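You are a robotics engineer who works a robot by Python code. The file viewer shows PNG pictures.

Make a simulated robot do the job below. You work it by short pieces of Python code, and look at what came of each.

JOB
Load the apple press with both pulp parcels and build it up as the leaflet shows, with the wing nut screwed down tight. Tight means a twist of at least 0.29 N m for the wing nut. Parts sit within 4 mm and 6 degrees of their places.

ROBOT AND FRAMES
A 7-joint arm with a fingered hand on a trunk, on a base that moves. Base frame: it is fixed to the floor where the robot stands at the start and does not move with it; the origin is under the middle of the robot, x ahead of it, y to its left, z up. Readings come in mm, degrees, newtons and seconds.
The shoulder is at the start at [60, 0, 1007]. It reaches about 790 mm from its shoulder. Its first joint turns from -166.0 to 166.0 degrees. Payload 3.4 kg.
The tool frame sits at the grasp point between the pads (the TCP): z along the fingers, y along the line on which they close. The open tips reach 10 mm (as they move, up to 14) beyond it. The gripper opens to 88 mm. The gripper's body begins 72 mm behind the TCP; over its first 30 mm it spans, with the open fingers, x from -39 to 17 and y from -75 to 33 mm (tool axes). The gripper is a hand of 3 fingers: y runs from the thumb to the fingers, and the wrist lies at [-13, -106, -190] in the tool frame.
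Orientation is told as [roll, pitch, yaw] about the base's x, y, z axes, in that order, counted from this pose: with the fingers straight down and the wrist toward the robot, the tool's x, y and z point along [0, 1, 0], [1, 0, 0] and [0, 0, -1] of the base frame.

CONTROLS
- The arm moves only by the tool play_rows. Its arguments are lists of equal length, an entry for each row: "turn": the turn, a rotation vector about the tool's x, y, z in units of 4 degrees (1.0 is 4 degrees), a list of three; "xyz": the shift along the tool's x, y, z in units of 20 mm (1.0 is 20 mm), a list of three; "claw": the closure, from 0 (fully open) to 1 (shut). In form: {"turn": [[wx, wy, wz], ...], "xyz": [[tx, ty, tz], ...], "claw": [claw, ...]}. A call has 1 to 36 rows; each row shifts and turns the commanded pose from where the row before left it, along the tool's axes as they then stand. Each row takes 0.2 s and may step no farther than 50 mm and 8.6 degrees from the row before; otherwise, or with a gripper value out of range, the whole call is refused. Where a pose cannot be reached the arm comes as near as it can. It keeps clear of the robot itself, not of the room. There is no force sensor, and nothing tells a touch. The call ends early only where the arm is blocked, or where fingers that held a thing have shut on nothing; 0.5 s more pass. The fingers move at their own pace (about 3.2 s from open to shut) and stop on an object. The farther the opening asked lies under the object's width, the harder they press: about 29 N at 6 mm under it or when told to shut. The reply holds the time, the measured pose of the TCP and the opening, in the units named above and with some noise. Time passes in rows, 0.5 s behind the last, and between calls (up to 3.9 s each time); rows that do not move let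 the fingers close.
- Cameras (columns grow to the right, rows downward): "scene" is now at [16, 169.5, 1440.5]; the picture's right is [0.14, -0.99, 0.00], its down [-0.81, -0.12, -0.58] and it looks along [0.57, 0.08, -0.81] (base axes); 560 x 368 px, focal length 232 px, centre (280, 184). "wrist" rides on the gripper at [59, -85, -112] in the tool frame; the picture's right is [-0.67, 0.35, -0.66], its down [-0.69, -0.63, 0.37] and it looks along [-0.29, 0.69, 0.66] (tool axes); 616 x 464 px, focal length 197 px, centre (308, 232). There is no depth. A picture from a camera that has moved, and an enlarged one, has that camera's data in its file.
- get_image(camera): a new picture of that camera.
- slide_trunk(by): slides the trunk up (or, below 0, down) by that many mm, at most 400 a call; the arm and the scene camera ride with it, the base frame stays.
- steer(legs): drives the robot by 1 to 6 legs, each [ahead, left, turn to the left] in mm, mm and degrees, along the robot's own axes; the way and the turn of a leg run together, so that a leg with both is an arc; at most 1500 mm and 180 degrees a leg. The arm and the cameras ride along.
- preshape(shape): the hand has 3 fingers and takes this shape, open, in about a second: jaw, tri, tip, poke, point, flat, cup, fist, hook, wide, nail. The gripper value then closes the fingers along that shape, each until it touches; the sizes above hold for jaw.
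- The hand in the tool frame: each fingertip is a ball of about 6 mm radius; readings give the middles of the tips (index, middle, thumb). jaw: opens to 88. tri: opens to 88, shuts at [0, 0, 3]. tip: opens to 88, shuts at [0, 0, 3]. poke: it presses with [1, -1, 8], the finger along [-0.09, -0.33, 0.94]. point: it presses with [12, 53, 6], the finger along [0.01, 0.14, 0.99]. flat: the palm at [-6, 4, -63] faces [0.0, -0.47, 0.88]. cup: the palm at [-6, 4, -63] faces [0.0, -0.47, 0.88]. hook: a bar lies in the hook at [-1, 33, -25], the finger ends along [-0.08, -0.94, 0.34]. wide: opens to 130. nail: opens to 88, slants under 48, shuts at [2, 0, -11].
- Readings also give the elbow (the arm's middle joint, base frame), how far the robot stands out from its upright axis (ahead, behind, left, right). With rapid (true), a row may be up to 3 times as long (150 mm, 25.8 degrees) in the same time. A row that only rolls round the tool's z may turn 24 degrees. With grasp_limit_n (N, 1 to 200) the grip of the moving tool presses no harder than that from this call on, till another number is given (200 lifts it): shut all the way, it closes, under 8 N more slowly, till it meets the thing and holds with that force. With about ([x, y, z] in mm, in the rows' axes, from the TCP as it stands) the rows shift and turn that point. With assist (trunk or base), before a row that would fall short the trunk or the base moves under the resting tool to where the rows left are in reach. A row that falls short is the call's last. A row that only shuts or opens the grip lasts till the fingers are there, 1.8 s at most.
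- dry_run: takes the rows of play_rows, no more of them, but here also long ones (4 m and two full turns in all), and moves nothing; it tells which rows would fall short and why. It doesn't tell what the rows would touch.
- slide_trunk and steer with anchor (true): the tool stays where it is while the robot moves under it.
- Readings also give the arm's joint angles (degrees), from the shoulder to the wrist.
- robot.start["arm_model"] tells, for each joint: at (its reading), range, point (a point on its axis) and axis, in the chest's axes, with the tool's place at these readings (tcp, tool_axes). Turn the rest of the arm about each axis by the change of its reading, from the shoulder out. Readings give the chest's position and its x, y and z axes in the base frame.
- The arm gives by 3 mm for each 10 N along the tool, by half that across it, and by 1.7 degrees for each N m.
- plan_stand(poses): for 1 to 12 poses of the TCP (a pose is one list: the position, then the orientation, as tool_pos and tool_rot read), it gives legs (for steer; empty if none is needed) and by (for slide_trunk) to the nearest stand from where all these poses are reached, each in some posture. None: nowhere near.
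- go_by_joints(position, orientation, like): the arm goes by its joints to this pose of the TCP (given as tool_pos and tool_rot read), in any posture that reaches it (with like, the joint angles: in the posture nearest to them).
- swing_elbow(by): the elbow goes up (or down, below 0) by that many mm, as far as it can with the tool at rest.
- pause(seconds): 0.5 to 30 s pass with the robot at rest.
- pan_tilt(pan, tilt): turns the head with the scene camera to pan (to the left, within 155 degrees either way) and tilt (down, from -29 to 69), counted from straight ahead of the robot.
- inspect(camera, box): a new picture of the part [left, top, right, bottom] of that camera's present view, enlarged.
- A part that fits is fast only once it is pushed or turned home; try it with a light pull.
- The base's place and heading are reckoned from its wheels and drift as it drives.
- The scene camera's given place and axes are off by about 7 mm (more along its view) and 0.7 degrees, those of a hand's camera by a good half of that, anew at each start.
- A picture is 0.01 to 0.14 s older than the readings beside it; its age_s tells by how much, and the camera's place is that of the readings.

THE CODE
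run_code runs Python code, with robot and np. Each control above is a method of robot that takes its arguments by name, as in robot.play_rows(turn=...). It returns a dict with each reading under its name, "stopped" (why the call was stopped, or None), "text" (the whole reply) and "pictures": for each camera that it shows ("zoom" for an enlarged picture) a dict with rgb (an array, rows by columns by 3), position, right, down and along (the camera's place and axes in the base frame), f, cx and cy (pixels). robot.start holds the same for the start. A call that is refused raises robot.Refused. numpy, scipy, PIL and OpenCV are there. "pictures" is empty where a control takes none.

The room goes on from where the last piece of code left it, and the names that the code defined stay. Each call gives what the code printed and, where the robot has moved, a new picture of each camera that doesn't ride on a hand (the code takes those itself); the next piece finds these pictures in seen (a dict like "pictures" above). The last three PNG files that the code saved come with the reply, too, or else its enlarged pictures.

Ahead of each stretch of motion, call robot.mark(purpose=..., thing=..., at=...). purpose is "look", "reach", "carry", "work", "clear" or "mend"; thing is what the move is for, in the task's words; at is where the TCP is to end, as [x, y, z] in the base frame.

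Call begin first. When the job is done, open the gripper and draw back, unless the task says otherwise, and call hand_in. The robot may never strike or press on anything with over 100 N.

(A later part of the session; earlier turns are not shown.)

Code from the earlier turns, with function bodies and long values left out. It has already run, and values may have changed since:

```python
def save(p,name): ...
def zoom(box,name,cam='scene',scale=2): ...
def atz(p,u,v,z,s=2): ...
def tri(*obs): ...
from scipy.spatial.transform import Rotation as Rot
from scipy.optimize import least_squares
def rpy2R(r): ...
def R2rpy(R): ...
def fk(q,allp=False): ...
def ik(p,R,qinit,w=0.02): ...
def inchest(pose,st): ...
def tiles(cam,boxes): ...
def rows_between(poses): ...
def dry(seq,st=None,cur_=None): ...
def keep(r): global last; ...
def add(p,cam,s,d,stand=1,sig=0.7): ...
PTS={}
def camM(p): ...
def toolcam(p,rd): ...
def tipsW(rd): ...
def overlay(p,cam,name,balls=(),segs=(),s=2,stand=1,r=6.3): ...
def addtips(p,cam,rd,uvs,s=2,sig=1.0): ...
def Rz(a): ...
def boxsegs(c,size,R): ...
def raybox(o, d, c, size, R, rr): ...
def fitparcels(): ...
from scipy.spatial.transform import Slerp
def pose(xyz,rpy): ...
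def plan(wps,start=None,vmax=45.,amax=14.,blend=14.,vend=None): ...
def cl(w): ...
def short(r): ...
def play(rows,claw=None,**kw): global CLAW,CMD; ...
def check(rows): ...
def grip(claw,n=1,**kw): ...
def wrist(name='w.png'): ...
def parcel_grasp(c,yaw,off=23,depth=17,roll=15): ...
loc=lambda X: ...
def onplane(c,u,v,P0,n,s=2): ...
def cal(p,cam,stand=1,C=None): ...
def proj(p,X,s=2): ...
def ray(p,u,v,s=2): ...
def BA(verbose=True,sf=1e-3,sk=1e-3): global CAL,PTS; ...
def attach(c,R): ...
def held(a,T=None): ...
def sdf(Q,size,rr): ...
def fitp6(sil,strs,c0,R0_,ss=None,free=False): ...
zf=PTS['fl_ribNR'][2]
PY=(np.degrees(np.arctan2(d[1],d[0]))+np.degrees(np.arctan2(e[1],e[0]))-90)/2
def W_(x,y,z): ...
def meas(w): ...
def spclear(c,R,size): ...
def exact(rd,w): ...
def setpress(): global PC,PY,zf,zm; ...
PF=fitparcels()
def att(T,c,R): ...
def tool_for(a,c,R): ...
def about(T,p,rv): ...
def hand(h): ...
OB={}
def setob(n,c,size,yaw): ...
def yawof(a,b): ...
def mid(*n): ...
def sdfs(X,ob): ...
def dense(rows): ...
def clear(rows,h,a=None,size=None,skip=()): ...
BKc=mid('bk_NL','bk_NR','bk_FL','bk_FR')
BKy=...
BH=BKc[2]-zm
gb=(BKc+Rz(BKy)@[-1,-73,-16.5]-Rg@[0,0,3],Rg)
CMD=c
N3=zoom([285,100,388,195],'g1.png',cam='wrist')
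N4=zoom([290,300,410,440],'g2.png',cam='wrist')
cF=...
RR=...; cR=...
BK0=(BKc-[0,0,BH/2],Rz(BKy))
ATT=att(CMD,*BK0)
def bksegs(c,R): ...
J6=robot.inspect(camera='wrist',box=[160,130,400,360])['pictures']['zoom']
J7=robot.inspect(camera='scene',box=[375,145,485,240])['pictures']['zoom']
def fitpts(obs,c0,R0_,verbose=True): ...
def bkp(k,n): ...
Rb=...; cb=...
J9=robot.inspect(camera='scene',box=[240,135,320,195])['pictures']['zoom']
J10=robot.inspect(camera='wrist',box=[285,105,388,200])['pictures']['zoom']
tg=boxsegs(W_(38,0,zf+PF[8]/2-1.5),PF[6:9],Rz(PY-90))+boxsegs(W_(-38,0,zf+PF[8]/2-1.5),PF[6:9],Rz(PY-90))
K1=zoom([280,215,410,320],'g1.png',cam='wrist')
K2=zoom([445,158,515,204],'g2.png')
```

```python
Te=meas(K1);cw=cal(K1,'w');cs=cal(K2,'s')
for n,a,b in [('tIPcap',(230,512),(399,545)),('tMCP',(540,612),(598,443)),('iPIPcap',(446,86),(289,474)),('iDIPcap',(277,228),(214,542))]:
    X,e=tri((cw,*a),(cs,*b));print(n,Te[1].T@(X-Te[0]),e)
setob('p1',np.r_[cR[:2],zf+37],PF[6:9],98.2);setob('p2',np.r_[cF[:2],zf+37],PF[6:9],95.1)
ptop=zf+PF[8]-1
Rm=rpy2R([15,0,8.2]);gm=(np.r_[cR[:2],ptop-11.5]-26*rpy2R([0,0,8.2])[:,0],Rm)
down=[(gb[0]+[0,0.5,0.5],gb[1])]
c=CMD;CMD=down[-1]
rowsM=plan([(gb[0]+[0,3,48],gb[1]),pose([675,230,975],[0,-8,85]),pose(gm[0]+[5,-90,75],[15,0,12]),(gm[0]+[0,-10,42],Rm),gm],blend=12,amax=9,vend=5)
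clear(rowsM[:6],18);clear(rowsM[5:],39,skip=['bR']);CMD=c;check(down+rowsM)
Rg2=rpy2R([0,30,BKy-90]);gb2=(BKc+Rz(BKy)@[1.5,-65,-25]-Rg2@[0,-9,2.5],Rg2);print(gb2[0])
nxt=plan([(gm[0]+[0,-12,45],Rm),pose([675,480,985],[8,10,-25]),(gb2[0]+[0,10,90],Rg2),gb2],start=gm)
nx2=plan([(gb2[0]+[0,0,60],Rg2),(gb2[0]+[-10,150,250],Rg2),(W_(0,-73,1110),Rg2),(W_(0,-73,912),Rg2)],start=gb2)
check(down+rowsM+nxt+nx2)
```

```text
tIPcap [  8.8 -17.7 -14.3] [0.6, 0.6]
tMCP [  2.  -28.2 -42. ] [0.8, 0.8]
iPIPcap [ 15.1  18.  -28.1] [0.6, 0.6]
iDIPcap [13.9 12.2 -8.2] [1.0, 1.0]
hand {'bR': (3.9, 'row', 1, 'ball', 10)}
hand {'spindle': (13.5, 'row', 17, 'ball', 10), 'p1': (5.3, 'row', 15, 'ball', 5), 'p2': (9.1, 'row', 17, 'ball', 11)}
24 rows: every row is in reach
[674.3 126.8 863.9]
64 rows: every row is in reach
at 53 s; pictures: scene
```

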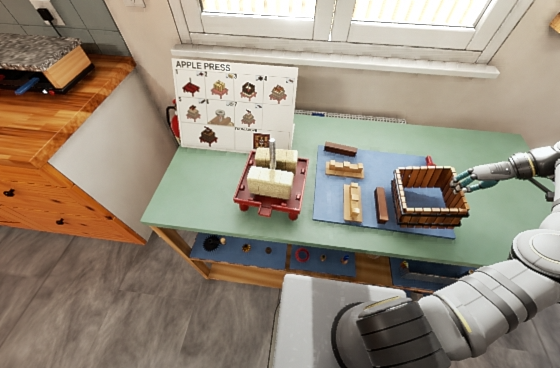

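```python
robot.mark(purpose='mend',thing='basket (set back on the mat)',at=down[0][0].tolist())
play(plan(down,vmax=9,amax=4,vend=3))
grip(cl(26),1)
robot.mark(purpose='mend',thing='rear pulp parcel',at=gm[0].tolist())
play(rowsM,[cl(30)]*4+[cl(66)]*(len(rowsM)-4))
J6=robot.inspect(camera='wrist',box=[150,160,380,360])['pictures']['zoom'];print(meas(J6)[0],R2rpy(meas(J6)[1]))
overlay(J6,'w','g1.png',segs=boxsegs(*OB['p1']))
```

```text
stopped None t 54.1 pos [673.6, 127.0, 880.2] rot [-0.1, -13.5, 94.7] w 1.0 tips [[5.8, 5.7, 4.1], [-8.8, 6.6, 4.3], [0.1, -10.4, 1.8]] q [-113.3, -77.3, -113.9, 40.2, -17.7, 107.4, -112.3] chest z 1006.6
   >> joints allow a turn about the tool's z of: [130.0, -10.0]
   cmd [671.8 127.5 878.1] [  0.  -13.   94.7] err [ 1.8 -0.5  2.1] rows 6
stopped None t 55.5 pos [672.1, 128.2, 878.0] rot [-0.2, -13.0, 94.6] w 25.9 tips [[4.9, 19.4, 2.6], [-8.4, 19.1, 3.2], [0.6, -20.7, 2.9]] q [-112.7, -76.9, -113.9, 41.5, -17.9, 106.6, -112.2] chest z 1006.6
   >> joints allow a turn about the tool's z of: [130.0, -10.0]
   cmd [671.8 127.5 878.1] [  0.  -13.   94.7] err [ 0.3  0.7 -0.1] rows 1
stopped None t 60.7 pos [671.2, 620.8, 904.1] rot [14.7, 0.1, 8.4] w 65.4 tips [[5.4, 39.4, 2.7], [-9.8, 39.2, 2.8], [-0.6, -39.7, 1.8]] q [-162.2, -24.3, -129.3, 110.9, -62.9, 23.6, 80.4] chest z 1006.4
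   >> joints allow a turn about the tool's z of: [50.0, -130.0]
   cmd [669.9 619.2 903.4] [15.   0.   8.2] err [1.3 1.6 0.7] rows 23
[671.1 619.8 903.9] [14.7  0.2  8.5]
at 61 s; pictures: scene, g1.png
```

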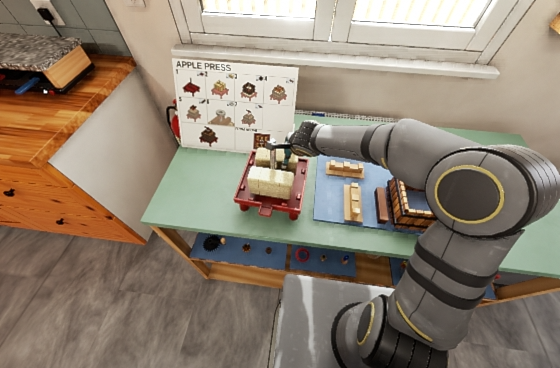

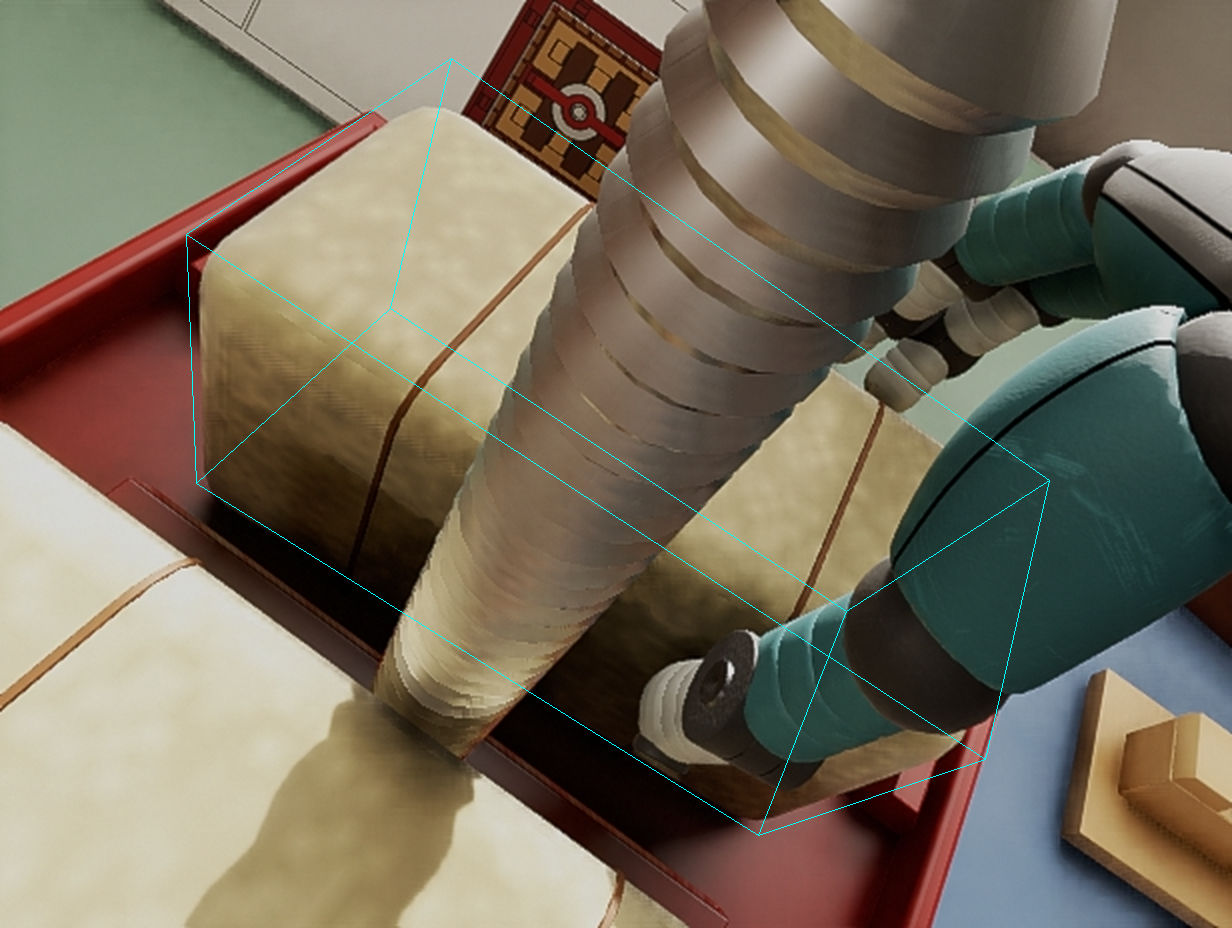

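```python
grip(1.0,1)
J6=zoom([150,160,380,360],'g1.png',cam='wrist');J7=zoom([240,135,320,195],'g2.png');print(meas(J6)[0],R2rpy(meas(J6)[1]))
```

```text
stopped None t 62.7 pos [671.4, 620.7, 905.4] rot [14.7, 0.0, 8.6] w 40.8 tips [[3.9, 25.0, 2.8], [-10.1, 26.6, 2.7], [-0.2, -33.3, 2.2]] q [-162.1, -24.4, -129.2, 111.0, -62.8, 23.5, 80.3] chest z 1006.4
   >> joints allow a turn about the tool's z of: [50.0, -130.0]
   cmd [669.9 619.2 903.4] [15.   0.   8.2] err [1.5 1.5 2. ] rows 1
[670.1 620.1 903. ] [14.8  0.2  8.7]
at 63 s; pictures: scene, g1.png, g2.png
```

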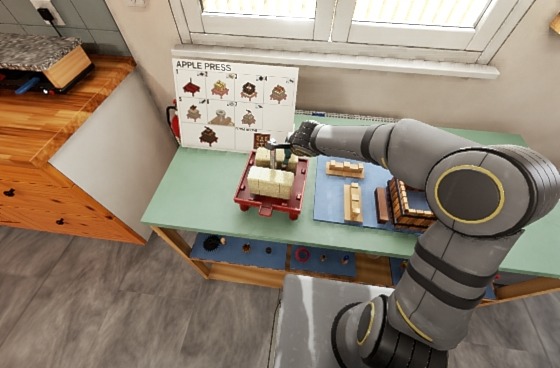

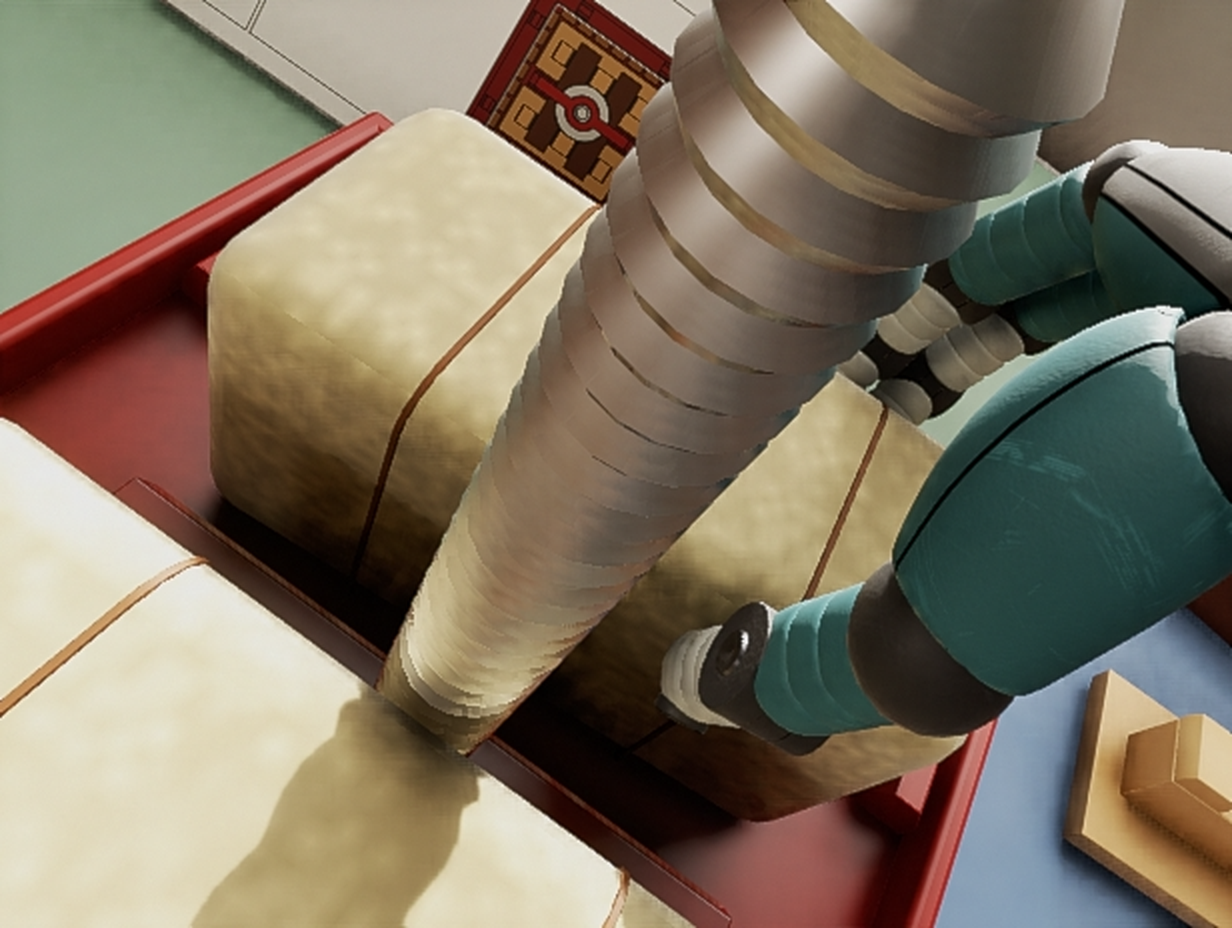

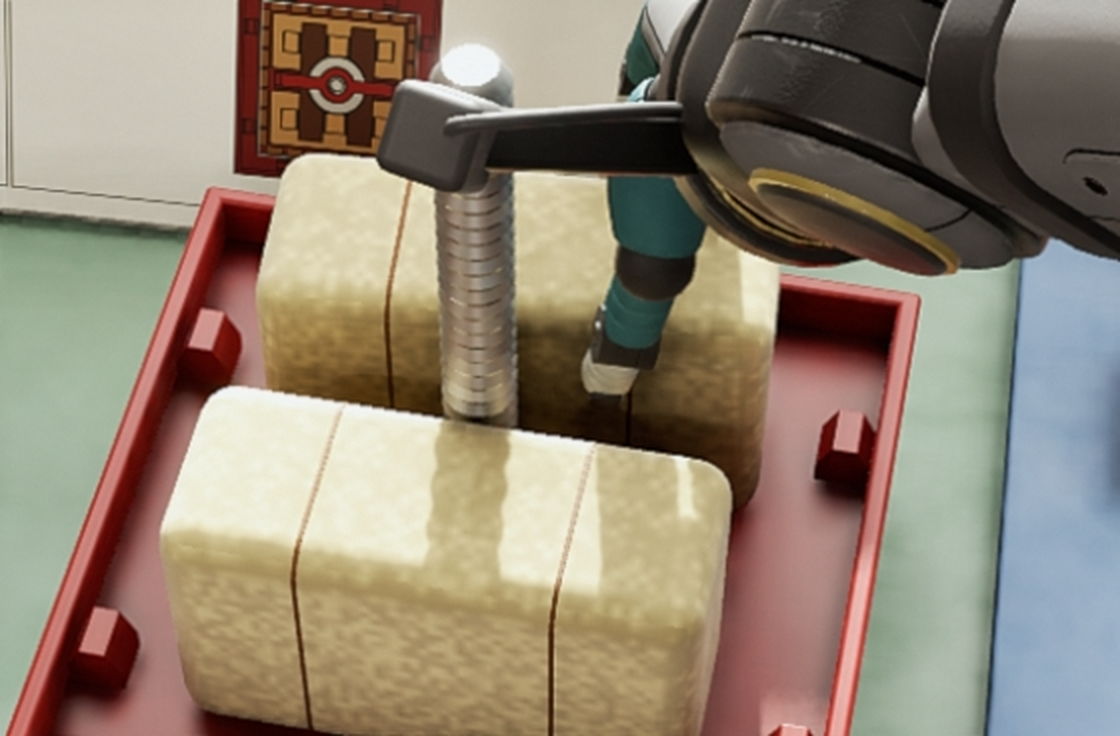

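```python
c8,R8=fitp6([(J6,'w',2,[(500,139),(570,187),(850,381),(925,434),(290,197),(370,145),(209,340),(210,430),(830,801),(900,774)]),(J7,'s',2,[(340,156),(560,176),(269,225),(261,340),(767,420)])],
 [(J6,'w',2,1,[(560,243),(470,336),(388,465),(368,530)]),(J6,'w',2,-1,[(868,450),(828,555)]),(J7,'s',2,1,[(402,215),(393,265),(388,330),(391,385)]),(J7,'s',2,-1,[(629,425)])],cR,RR,ss=29.6)
print(loc(c8));y8=Rot.from_matrix(R8).as_euler('xyz',degrees=True)[2]
a=att(CMD,c8,Rz(y8));fin=tool_for(a,W_(37.5,0,c8[2]),Rz(PY+90-0.3))
midp=((CMD[0]+fin[0])/2+[0,0,2.5],Slerp([0,1],Rot.from_matrix([CMD[1],fin[1]]))(0.5).as_matrix())
rows=plan([midp,fin],vmax=5,amax=3,blend=2);clear(rows,33,skip=['p1'])
if check(rows):
    play(rows);J6=zoom([150,160,380,360],'g1.png',cam='wrist');J7=zoom([240,135,320,195],'g2.png');print(meas(J6)[0],R2rpy(meas(J6)[1]))
```

```text
c [662.6 644.4 876.1] rpy [ 0.6  0.2 98.8] s 29.6 dsize [-0. -0. -0. -0.] rms 0.42 lowest 837.9
[ 43.5  -0.7 876.1]
hand {'spindle': (9.6, 'row', 6, 'ball', 10), 'p2': (3.0, 'row', 6, 'ball', 11)}
7 rows: every row is in reach
stopped None t 64.7 pos [662.7, 620.1, 904.0] rot [14.9, 0.0, 2.8] w 39.8 tips [[3.0, 25.9, 3.4], [-10.1, 26.6, 2.7], [-0.2, -33.3, 2.2]] q [-156.8, -27.3, -119.8, 112.7, -74.9, 31.5, 95.5] chest z 1006.7
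   >> joints allow a turn about the tool's z of: [40.0, -140.0]
   cmd [661.6 619.  903.4] [15.   0.   2.9] err [1.1 1.1 0.6] rows 7
[663.  619.7 904. ] [14.9  0.1  2.8]
at 65 s; pictures: scene, g1.png, g2.png
```

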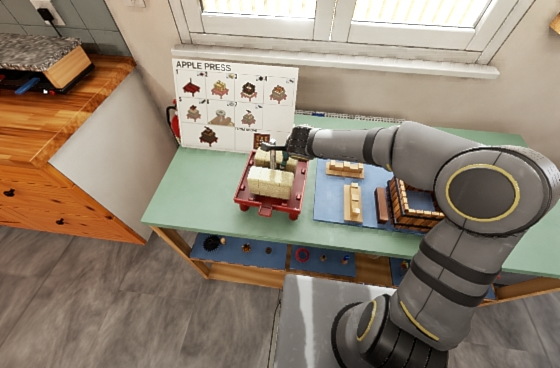

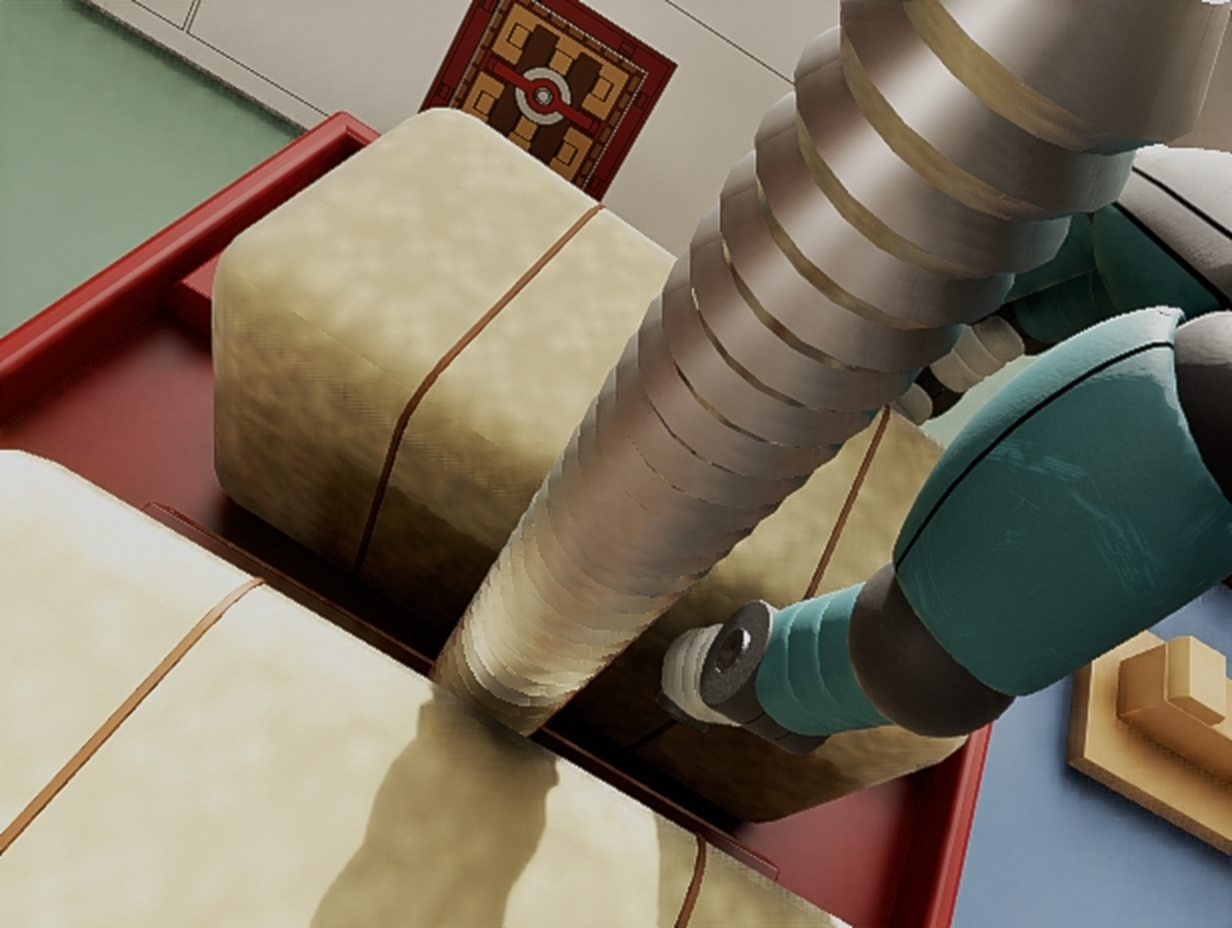

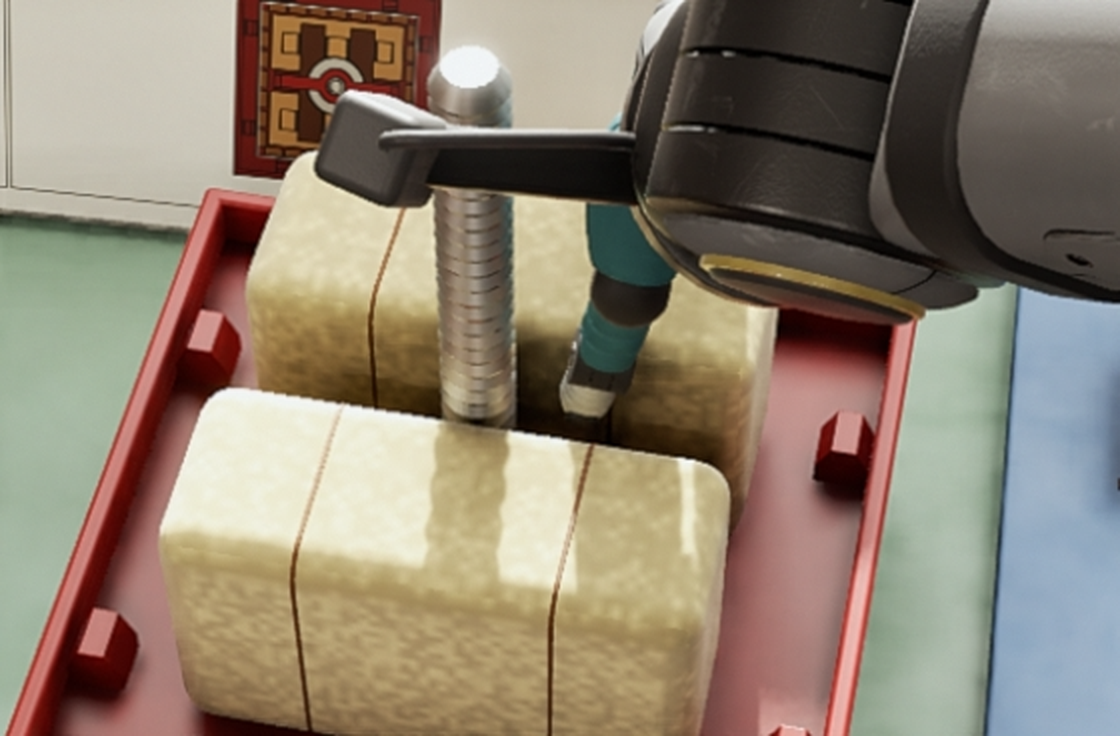

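```python
c9,R9=fitp6([(J6,'w',2,[(500,136),(570,183),(650,243),(925,434),(290,201),(370,148),(213,340),(214,430),(830,801),(900,774)]),(J7,'s',2,[(560,195),(266,225),(252,340),(762,430)])],
 [(J6,'w',2,1,[(560,245),(470,339),(391,465),(370,530)]),(J6,'w',2,-1,[(869,450),(829,555)]),(J7,'s',2,1,[(398,225),(385,265),(371,330),(374,385)]),(J7,'s',2,-1,[(611,430)])],W_(38,0,876),Rz(PY+90),ss=29.6)
print(loc(c9))
setob('p1',np.r_[c9[:2],zf+37],PF[6:9],PY+90)
Rg2=rpy2R([0,17,BKy-90]);gb2=(BKc+Rz(BKy)@[1.5,-64,-30]-Rg2@[0,-9,2.5],Rg2)
rows=plan([(CMD[0]+[0,-10,40],CMD[1]),pose([680,520,975],[12,3,-8]),(gb2[0]+[0,30,105],Rg2),(gb2[0]+[0,0,55],Rg2)],blend=12,amax=9,vend=8)
clear(rows[:5],38);clear(rows,24,skip=['p1','p2'])
if abs(loc(c9)[0]-38)<2 and check(rows):
    grip(cl(63),1)
    robot.mark(purpose='reach',thing='basket',at=gb2[0].tolist())
    play(rows,[cl(63)]*5+[cl(34)]*(len(rows)-5))
    W7=wrist();print(meas(W7)[0],R2rpy(meas(W7)[1]));overlay(W7,'w','w.png',segs=bksegs(*BK0))
    J9=robot.inspect(camera='scene',box=[235,135,320,205])['pictures']['zoom'];overlay(J9,'s','g1.png',segs=tg)
```

```text
c [658.4 644.6 876.6] rpy [ 0.1  0.  92.8] s 29.6 dsize [0. 0. 0. 0.] rms 0.3 lowest 838.7
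[ 39.3  -0.2 876.6]
hand {'spindle': (10.0, 'row', 0, 'ball', 10), 'p1': (2.8, 'row', 0, 'ball', 10), 'p2': (1.9, 'row', 0, 'ball', 11)}
hand {'spindle': (12.2, 'row', 0, 'ball', 10), 'bR': (16.4, 'row', 18, 'ball', 0)}
19 rows: every row is in reach
stopped None t 66.6 pos [662.4, 619.8, 903.5] rot [14.9, 0.1, 2.8] w 62.2 tips [[4.1, 37.0, 2.7], [-9.1, 38.1, 2.7], [-0.4, -39.0, 2.2]] q [-156.9, -27.2, -119.9, 112.8, -75.0, 31.4, 95.7] chest z 1006.7
   >> joints allow a turn about the tool's z of: [50.0, -140.0]
   cmd [661.6 619.  903.4] [15.   0.   2.9] err [0.8 0.8 0.1] rows 1
stopped None t 70.9 pos [673.6, 125.7, 916.4] rot [0.0, 17.0, -85.6] w 33.6 tips [[5.0, 23.3, 4.1], [-8.9, 22.0, 3.2], [-0.1, -23.6, 2.1]] q [-106.2, -35.4, -121.6, 93.1, -53.2, 69.1, 92.0] chest z 1007.3
   >> joints allow a turn about the tool's z of: [60.0, -170.0]
   cmd [674.2 127.5 915.9] [  0.   17.  -85.3] err [-0.6 -1.8  0.5] rows 19
[672.5 127.2 915.6] [ -0.1  17.  -85.6]
at 71 s; pictures: scene, w.png, g1.png
```

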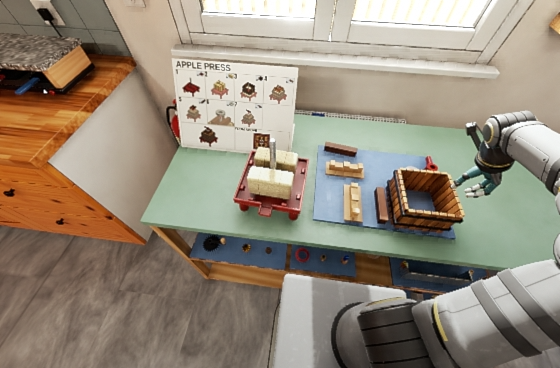

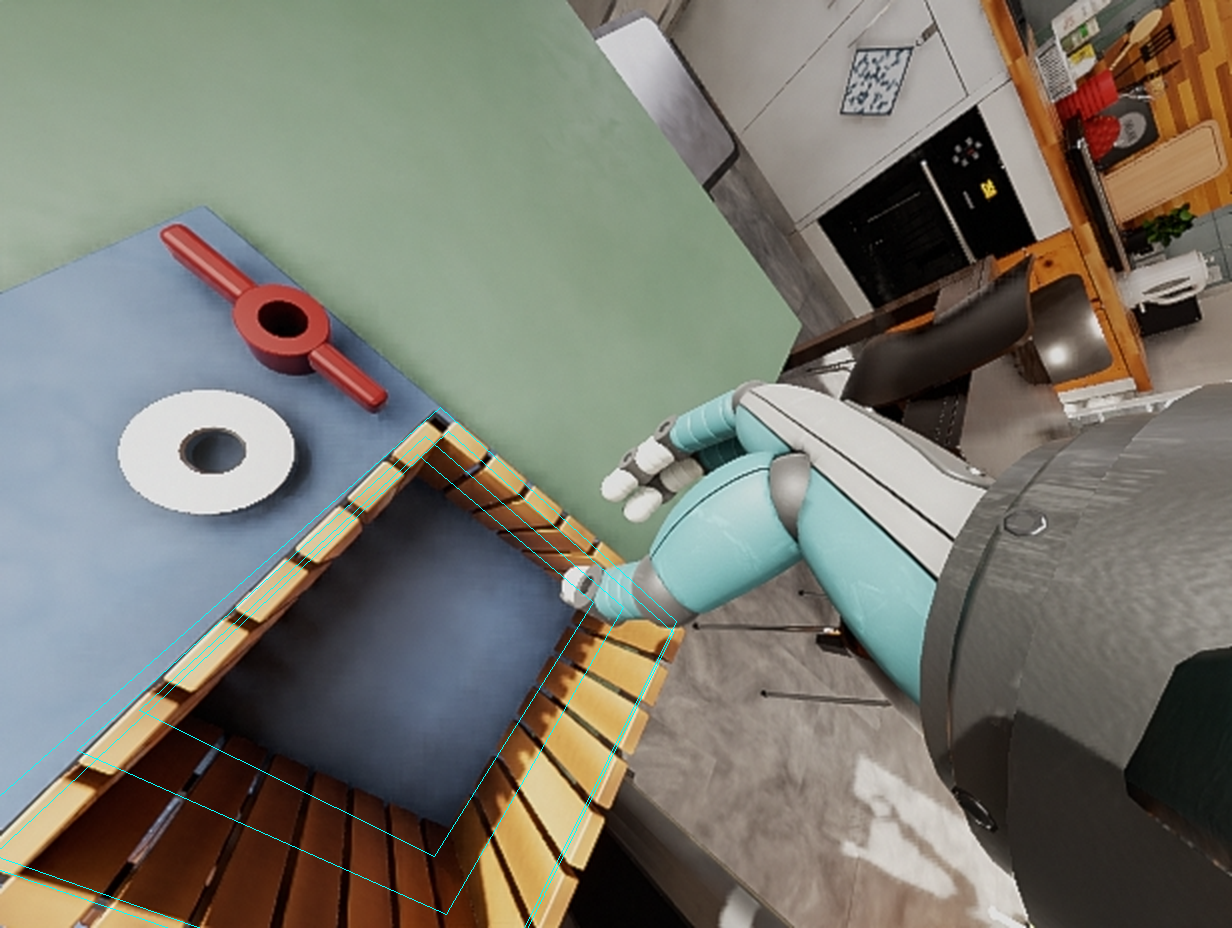

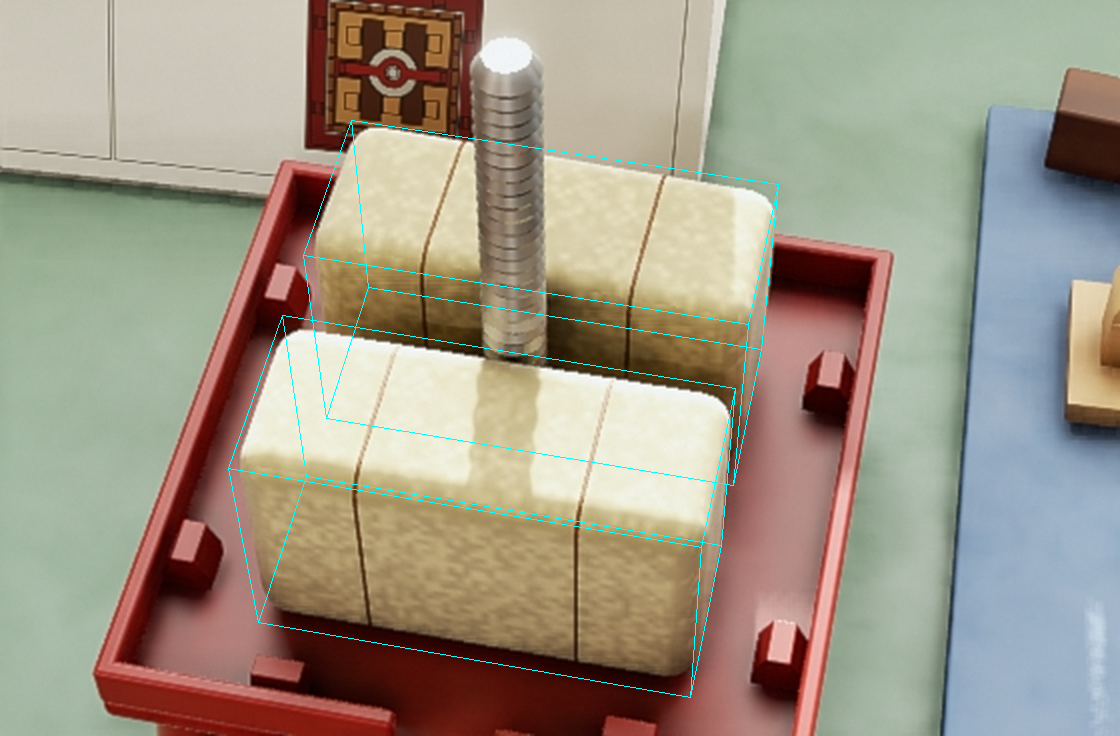

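```python
N5=zoom([380,155,480,240],'g3.png');N6=zoom([45,95,250,270],'g1.png',cam='wrist')
def fitflat(sil,strs,c0,y0):
    def f(x):
        c=np.r_[x[:2],c0[2]];R=Rz(x[2]);return [raybox(*ray(cal(p,cam),u,v,s),c,PF[6:9],R,PF[9]) for p,cam,s,uvs in sil for u,v in uvs]
    s=least_squares(f,np.r_[c0[:2],y0],diff_step=1e-4);print(loc(np.r_[s.x[:2],0]),round(s.x[2]-PY-90,1),s.fun.std().round(2));return s.x
fitflat([(J9,'s',2,[(420,134),(600,163),(720,183),(336,180),(320,290),(772,260),(757,370)])],[],W_(38,0,876.3),PY+90)
fitflat([(J9,'s',2,[(350,338),(450,354),(660,386),(262,385),(252,530),(330,619),(480,645),(630,671),(722,510),(703,620)])],[],W_(-38,0,876.3),PY+90)
```

```text
[41.1  0.1  0. ] -1.2 0.28
[-36.7   0.5   0. ] 0.2 0.35
at 71 s; pictures: g3.png, g1.png
```

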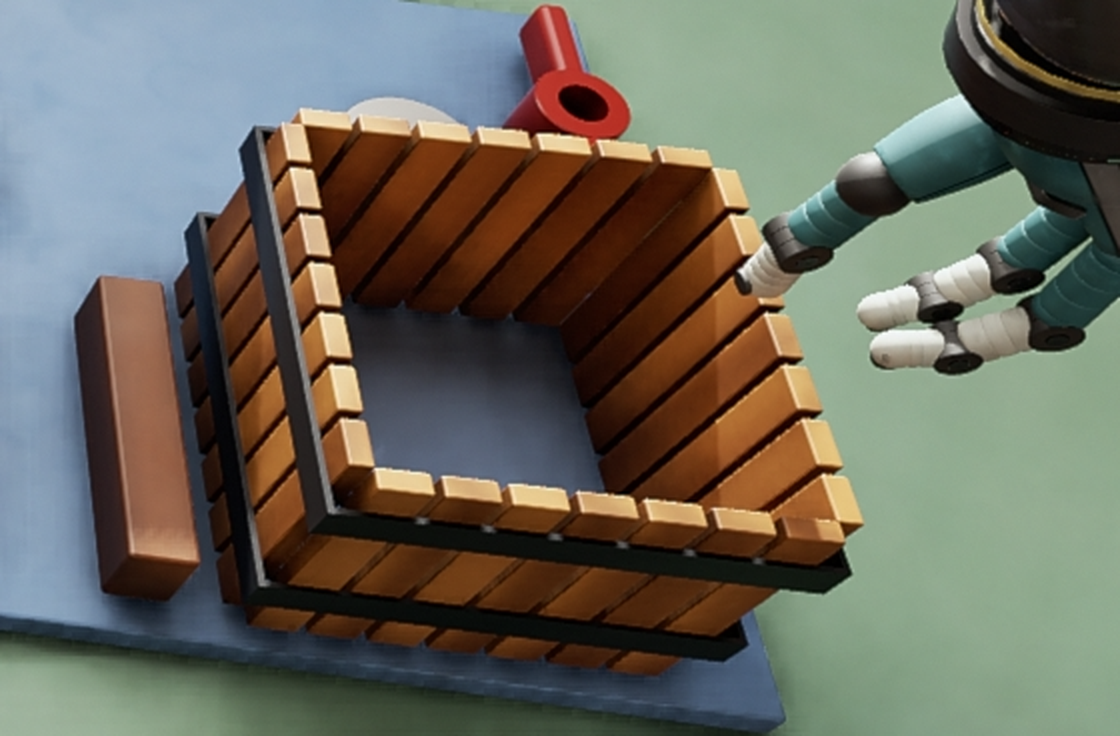

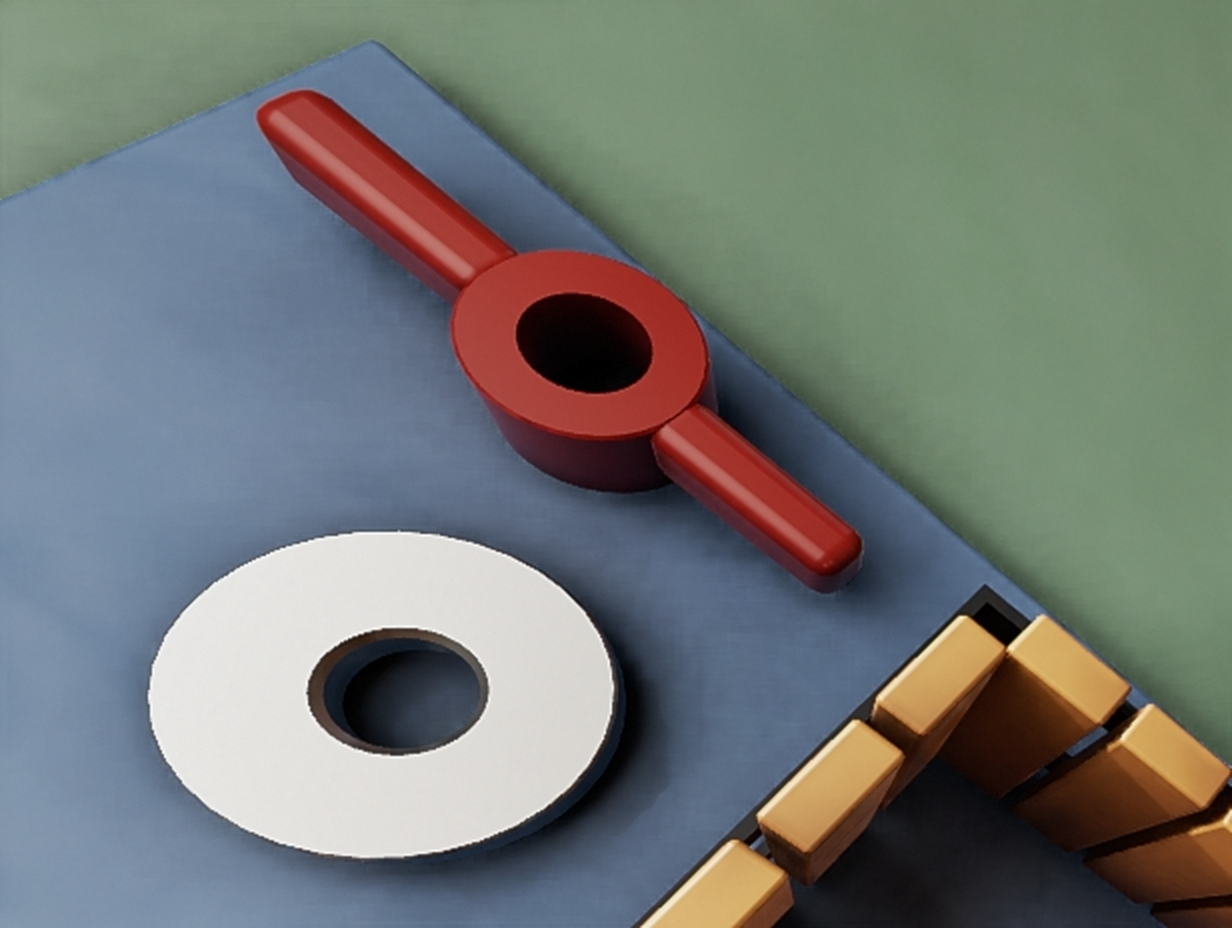

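```python
cb,Rb=fitpts([(N6,'w',2,[(bkp('h','FR'),(986,584)),(bkp('t','FR'),(1008,650))]),
 (N5,'s',2,[(bkp('t','FL'),(304,124)),(bkp('t','FR'),(712,168)),(bkp('t','NL'),(373,467)),(bkp('t','NR'),(838,522)),(bkp('h','FL'),(253,127)),(bkp('h','NL'),(327,511)),(bkp('h','NR'),(851,573))])],*BK0)
yb=Rot.from_matrix(Rb).as_euler('xyz',degrees=True)[2];BK1=(cb,Rz(yb))
Rg2=rpy2R([0,17,yb-90+.3]);gb2=(cb+Rz(yb)@[1.5,-64.5,BH/2-30]-Rg2@[0,-9,2.5]+[1.2,0,0],Rg2)
play(plan([gb2],amax=8,vend=6),cl(28))
grip(1.0,4)
Wg=wrist();ATT=att(meas(Wg),*BK1)
robot.mark(purpose='carry',thing='basket',at=W_(0,-73,912).tolist())
play(plan([(CMD[0]+[0,0,35],CMD[1])],vmax=9,amax=2,vend=6))
J6=robot.inspect(camera='wrist',box=[0,130,450,464])['pictures']['zoom'];J7=robot.inspect(camera='scene',box=[375,145,485,240])['pictures']['zoom'];Tm=meas(J6)
overlay(J6,'w','g1.png',segs=bksegs(*held(ATT,Tm)));overlay(J7,'s','g2.png',segs=bksegs(*held(ATT,Tm)));print(Tm[0],R2rpy(Tm[1]))
```

```text
c [664.1 199.3 841.3] rpy [0.  0.4 7.3] res [0.1 0.3 0.8 0.2 0.1 0.1 0.6 0.1 0.5]
stopped None t 72.5 pos [676.1, 126.9, 861.6] rot [-0.1, 16.9, -82.7] w 27.0 tips [[5.7, 20.4, 4.0], [-9.5, 19.6, 2.9], [0.1, -20.1, 2.1]] q [-108.3, -40.6, -125.2, 96.4, -59.4, 62.8, 94.8] chest z 1007.3
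   >> joints allow a turn about the tool's z of: [70.0, -170.0]
   cmd [676.2 126.2 861.3] [  0.   17.  -82.4] err [-0.1  0.7  0.3] rows 6
stopped None t 75.1 pos [676.1, 126.8, 861.3] rot [-0.1, 16.4, -82.8] w 5.3 tips [[4.8, 6.3, 3.2], [-6.0, 7.7, 2.0], [1.0, -9.9, 1.5]] q [-108.6, -40.4, -125.4, 96.7, -59.9, 62.6, 95.6] chest z 1007.4
   >> joints allow a turn about the tool's z of: [70.0, -170.0]
   cmd [676.2 126.2 861.3] [  0.   17.  -82.4] err [-0.1  0.6  0. ] rows 4
stopped None t 76.9 pos [677.1, 126.2, 895.7] rot [-0.3, 16.9, -82.8] w 5.4 tips [[5.7, 7.1, 3.6], [-5.1, 7.5, 2.5], [1.0, -9.9, 1.5]] q [-106.6, -37.7, -122.1, 94.3, -56.0, 66.8, 91.4] chest z 1007.3
   >> joints allow a turn about the tool's z of: [70.0, -170.0]
   cmd [676.2 126.2 896.3] [  0.   17.  -82.4] err [ 0.9 -0.  -0.6] rows 6
[677.5 127.4 894.8] [ -0.3  17.  -82.8]
at 77 s; pictures: scene, w.png, g1.png, g2.png
```

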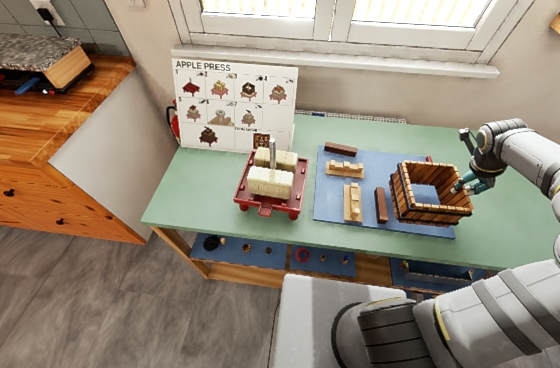

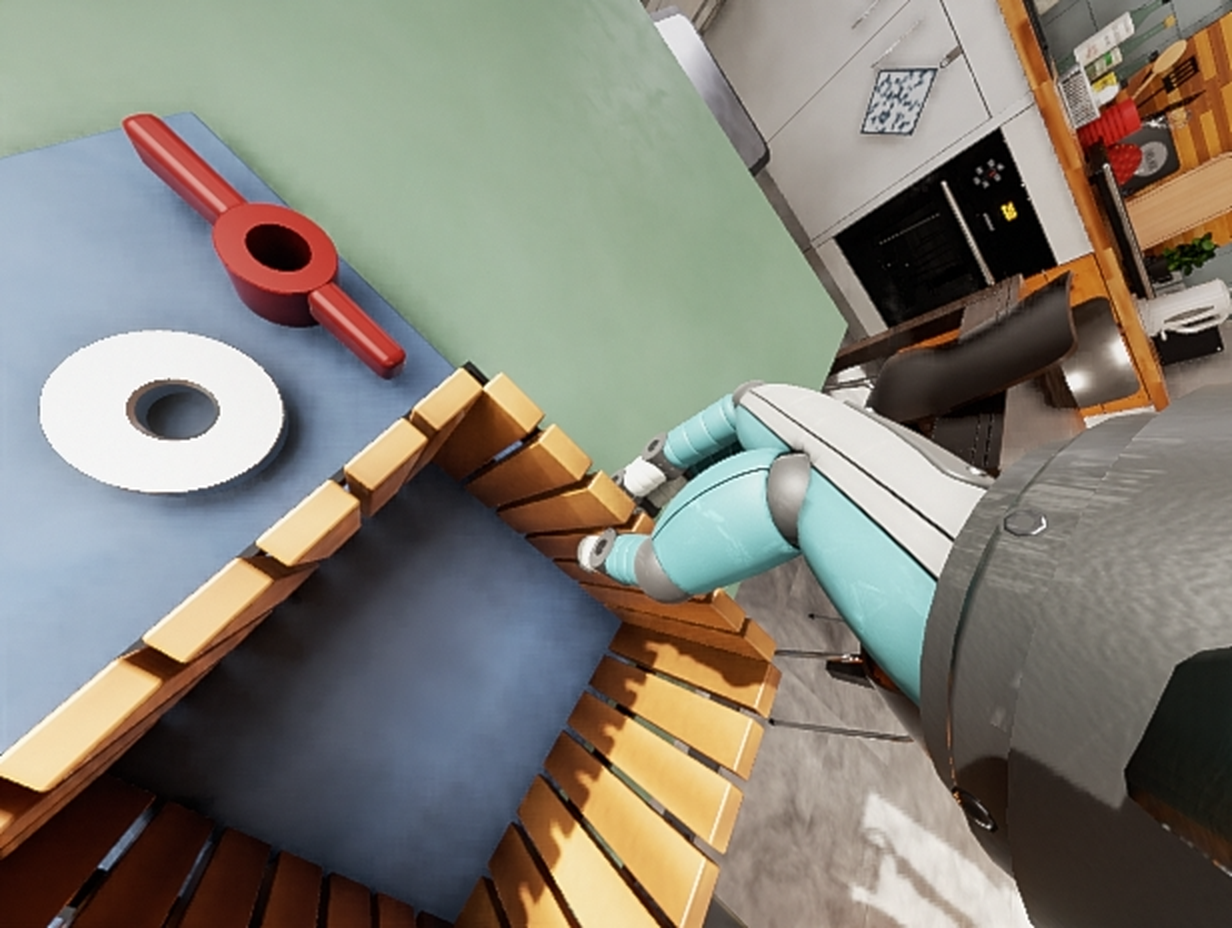

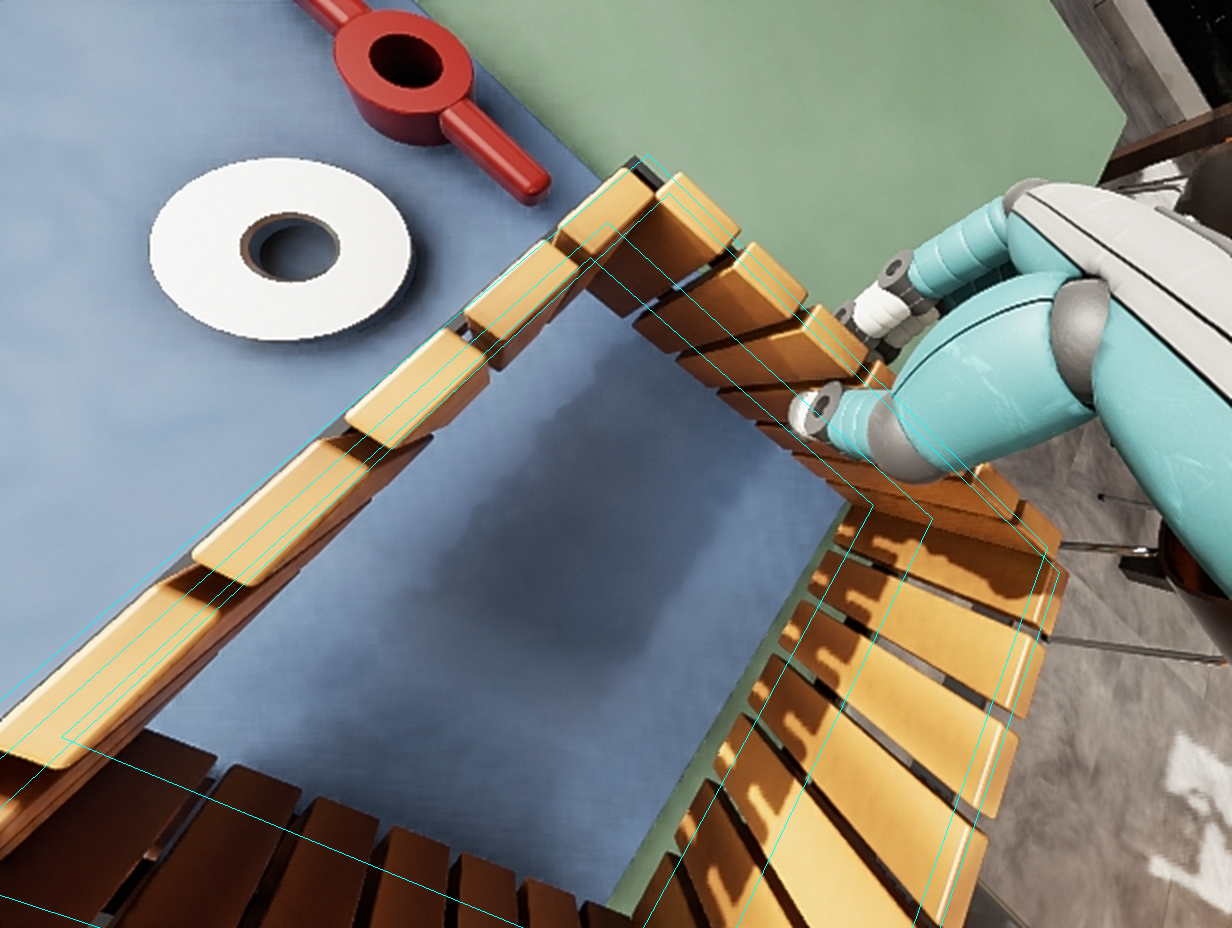

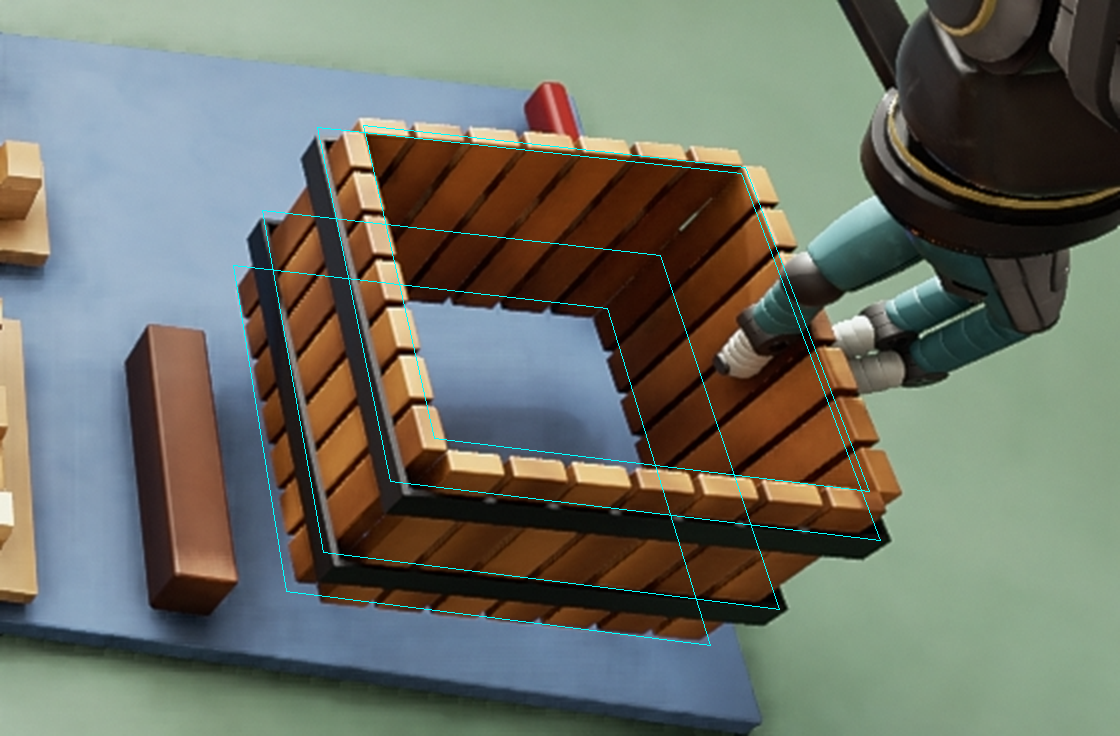

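```python
cb,Rb=fitpts([(J6,'w',2,[(bkp('h','FR'),(635,155)),(bkp('t','FR'),(657,193)),(bkp('t','NR'),(1057,560))]),
 (J7,'s',2,[(bkp('t','FL'),(364,133)),(bkp('t','FR'),(743,165)),(bkp('t','NL'),(446,450)),(bkp('t','NR'),(877,494)),(bkp('h','FL'),(315,138)),(bkp('h','NL'),(402,492)),(bkp('h','NR'),(891,542))])],*held(ATT,Tm))
ATT=att(Tm,cb,Rb);print((tipsW(exact(last,J6))-cb)@Rb)
Rt=Rz(PY);skip=['bN','bF','bL','bR']
wp=[tool_for(ATT,cb+[0,0,55],Rz(6.5)),tool_for(ATT,W_(8,-260,1085),Rt),tool_for(ATT,W_(1,-25,1092),Rt),tool_for(ATT,W_(1,0,1050),Rt),tool_for(ATT,W_(1,0,978),Rt)]
rows=plan(wp,vmax=36,amax=5,blend=16,vend=5)
def bkclear(rows):
    g=[];t=np.linspace(-78,78,27)
    for z in np.linspace(-BH/2,BH/2,9):
        for h in(-78,-68,68,78): g+= [(h,x,z) for x in t]+[(x,h,z) for x in t]
    g=np.array(g);X=np.array([held(ATT,T)[0]+g@held(ATT,T)[1].T for T in dense(rows)]);o={n:round(float(sdfs(X,OB[n]).min()),1) for n in('spindle','p1','p2','leaflet')};print(o);return min(o.values())
clear(rows,9,skip=skip)
if bkclear(rows)>10 and check(rows):
    play(rows)
    J6=zoom([0,130,450,464],'g1.png',cam='wrist');J7=zoom([228,115,328,215],'g2.png');Tm=meas(J6);print(Tm[0],R2rpy(Tm[1]),loc(held(ATT,Tm)[0]))
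```

```text
c [664.8 200.7 875.2] rpy [ 0.6 -0.1  9.2] res [1.  1.1 1.  0.9 0.9 0.1 1.  1.2 0.4 1. ]
[[  6.3 -80.2  15. ]
 [ -4.5 -80.5  16. ]
 [  2.2 -64.3  21.8]]
hand {}
{'spindle': 24.6, 'p1': 13.2, 'p2': 13.1, 'leaflet': 164.6}
25 rows: would fall short: row 18 (row 18: joint 1, 6 at its end (1 is at the shoulder); short by 32.0 mm and 0.0 degrees; another posture of the arm reaches the last pose; with assist the robot looks for a place from which the rows are in reach)
fingertips at the last pose, as now bent (base frame): [[634.0, 563.0, 993.0], [623.0, 562.0, 993.0], [628.0, 579.0, 999.0]]
at 77 s; pictures: scene
```

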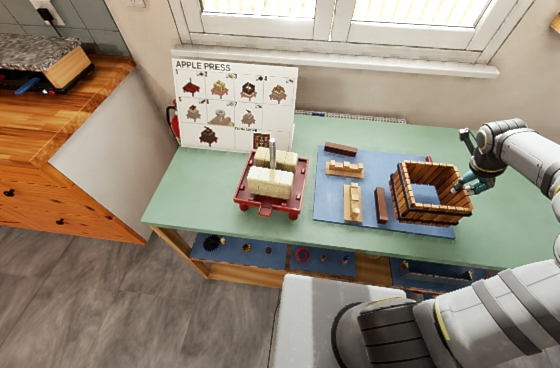

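```python
for dz in (60,80,100):
    w2=[(T[0]-[0,0,dz],T[1]) for T in wp[1:]]+[tool_for(ATT,W_(1,0,zf+BH/2-dz),Rt)]
    print(dz);check(plan(w2,vmax=36,amax=5,blend=16,vend=5))
```

```text
60
26 rows: every row is in reach
80
25 rows: every row is in reach
100
25 rows: every row is in reach
at 77 s; pictures: scene
```

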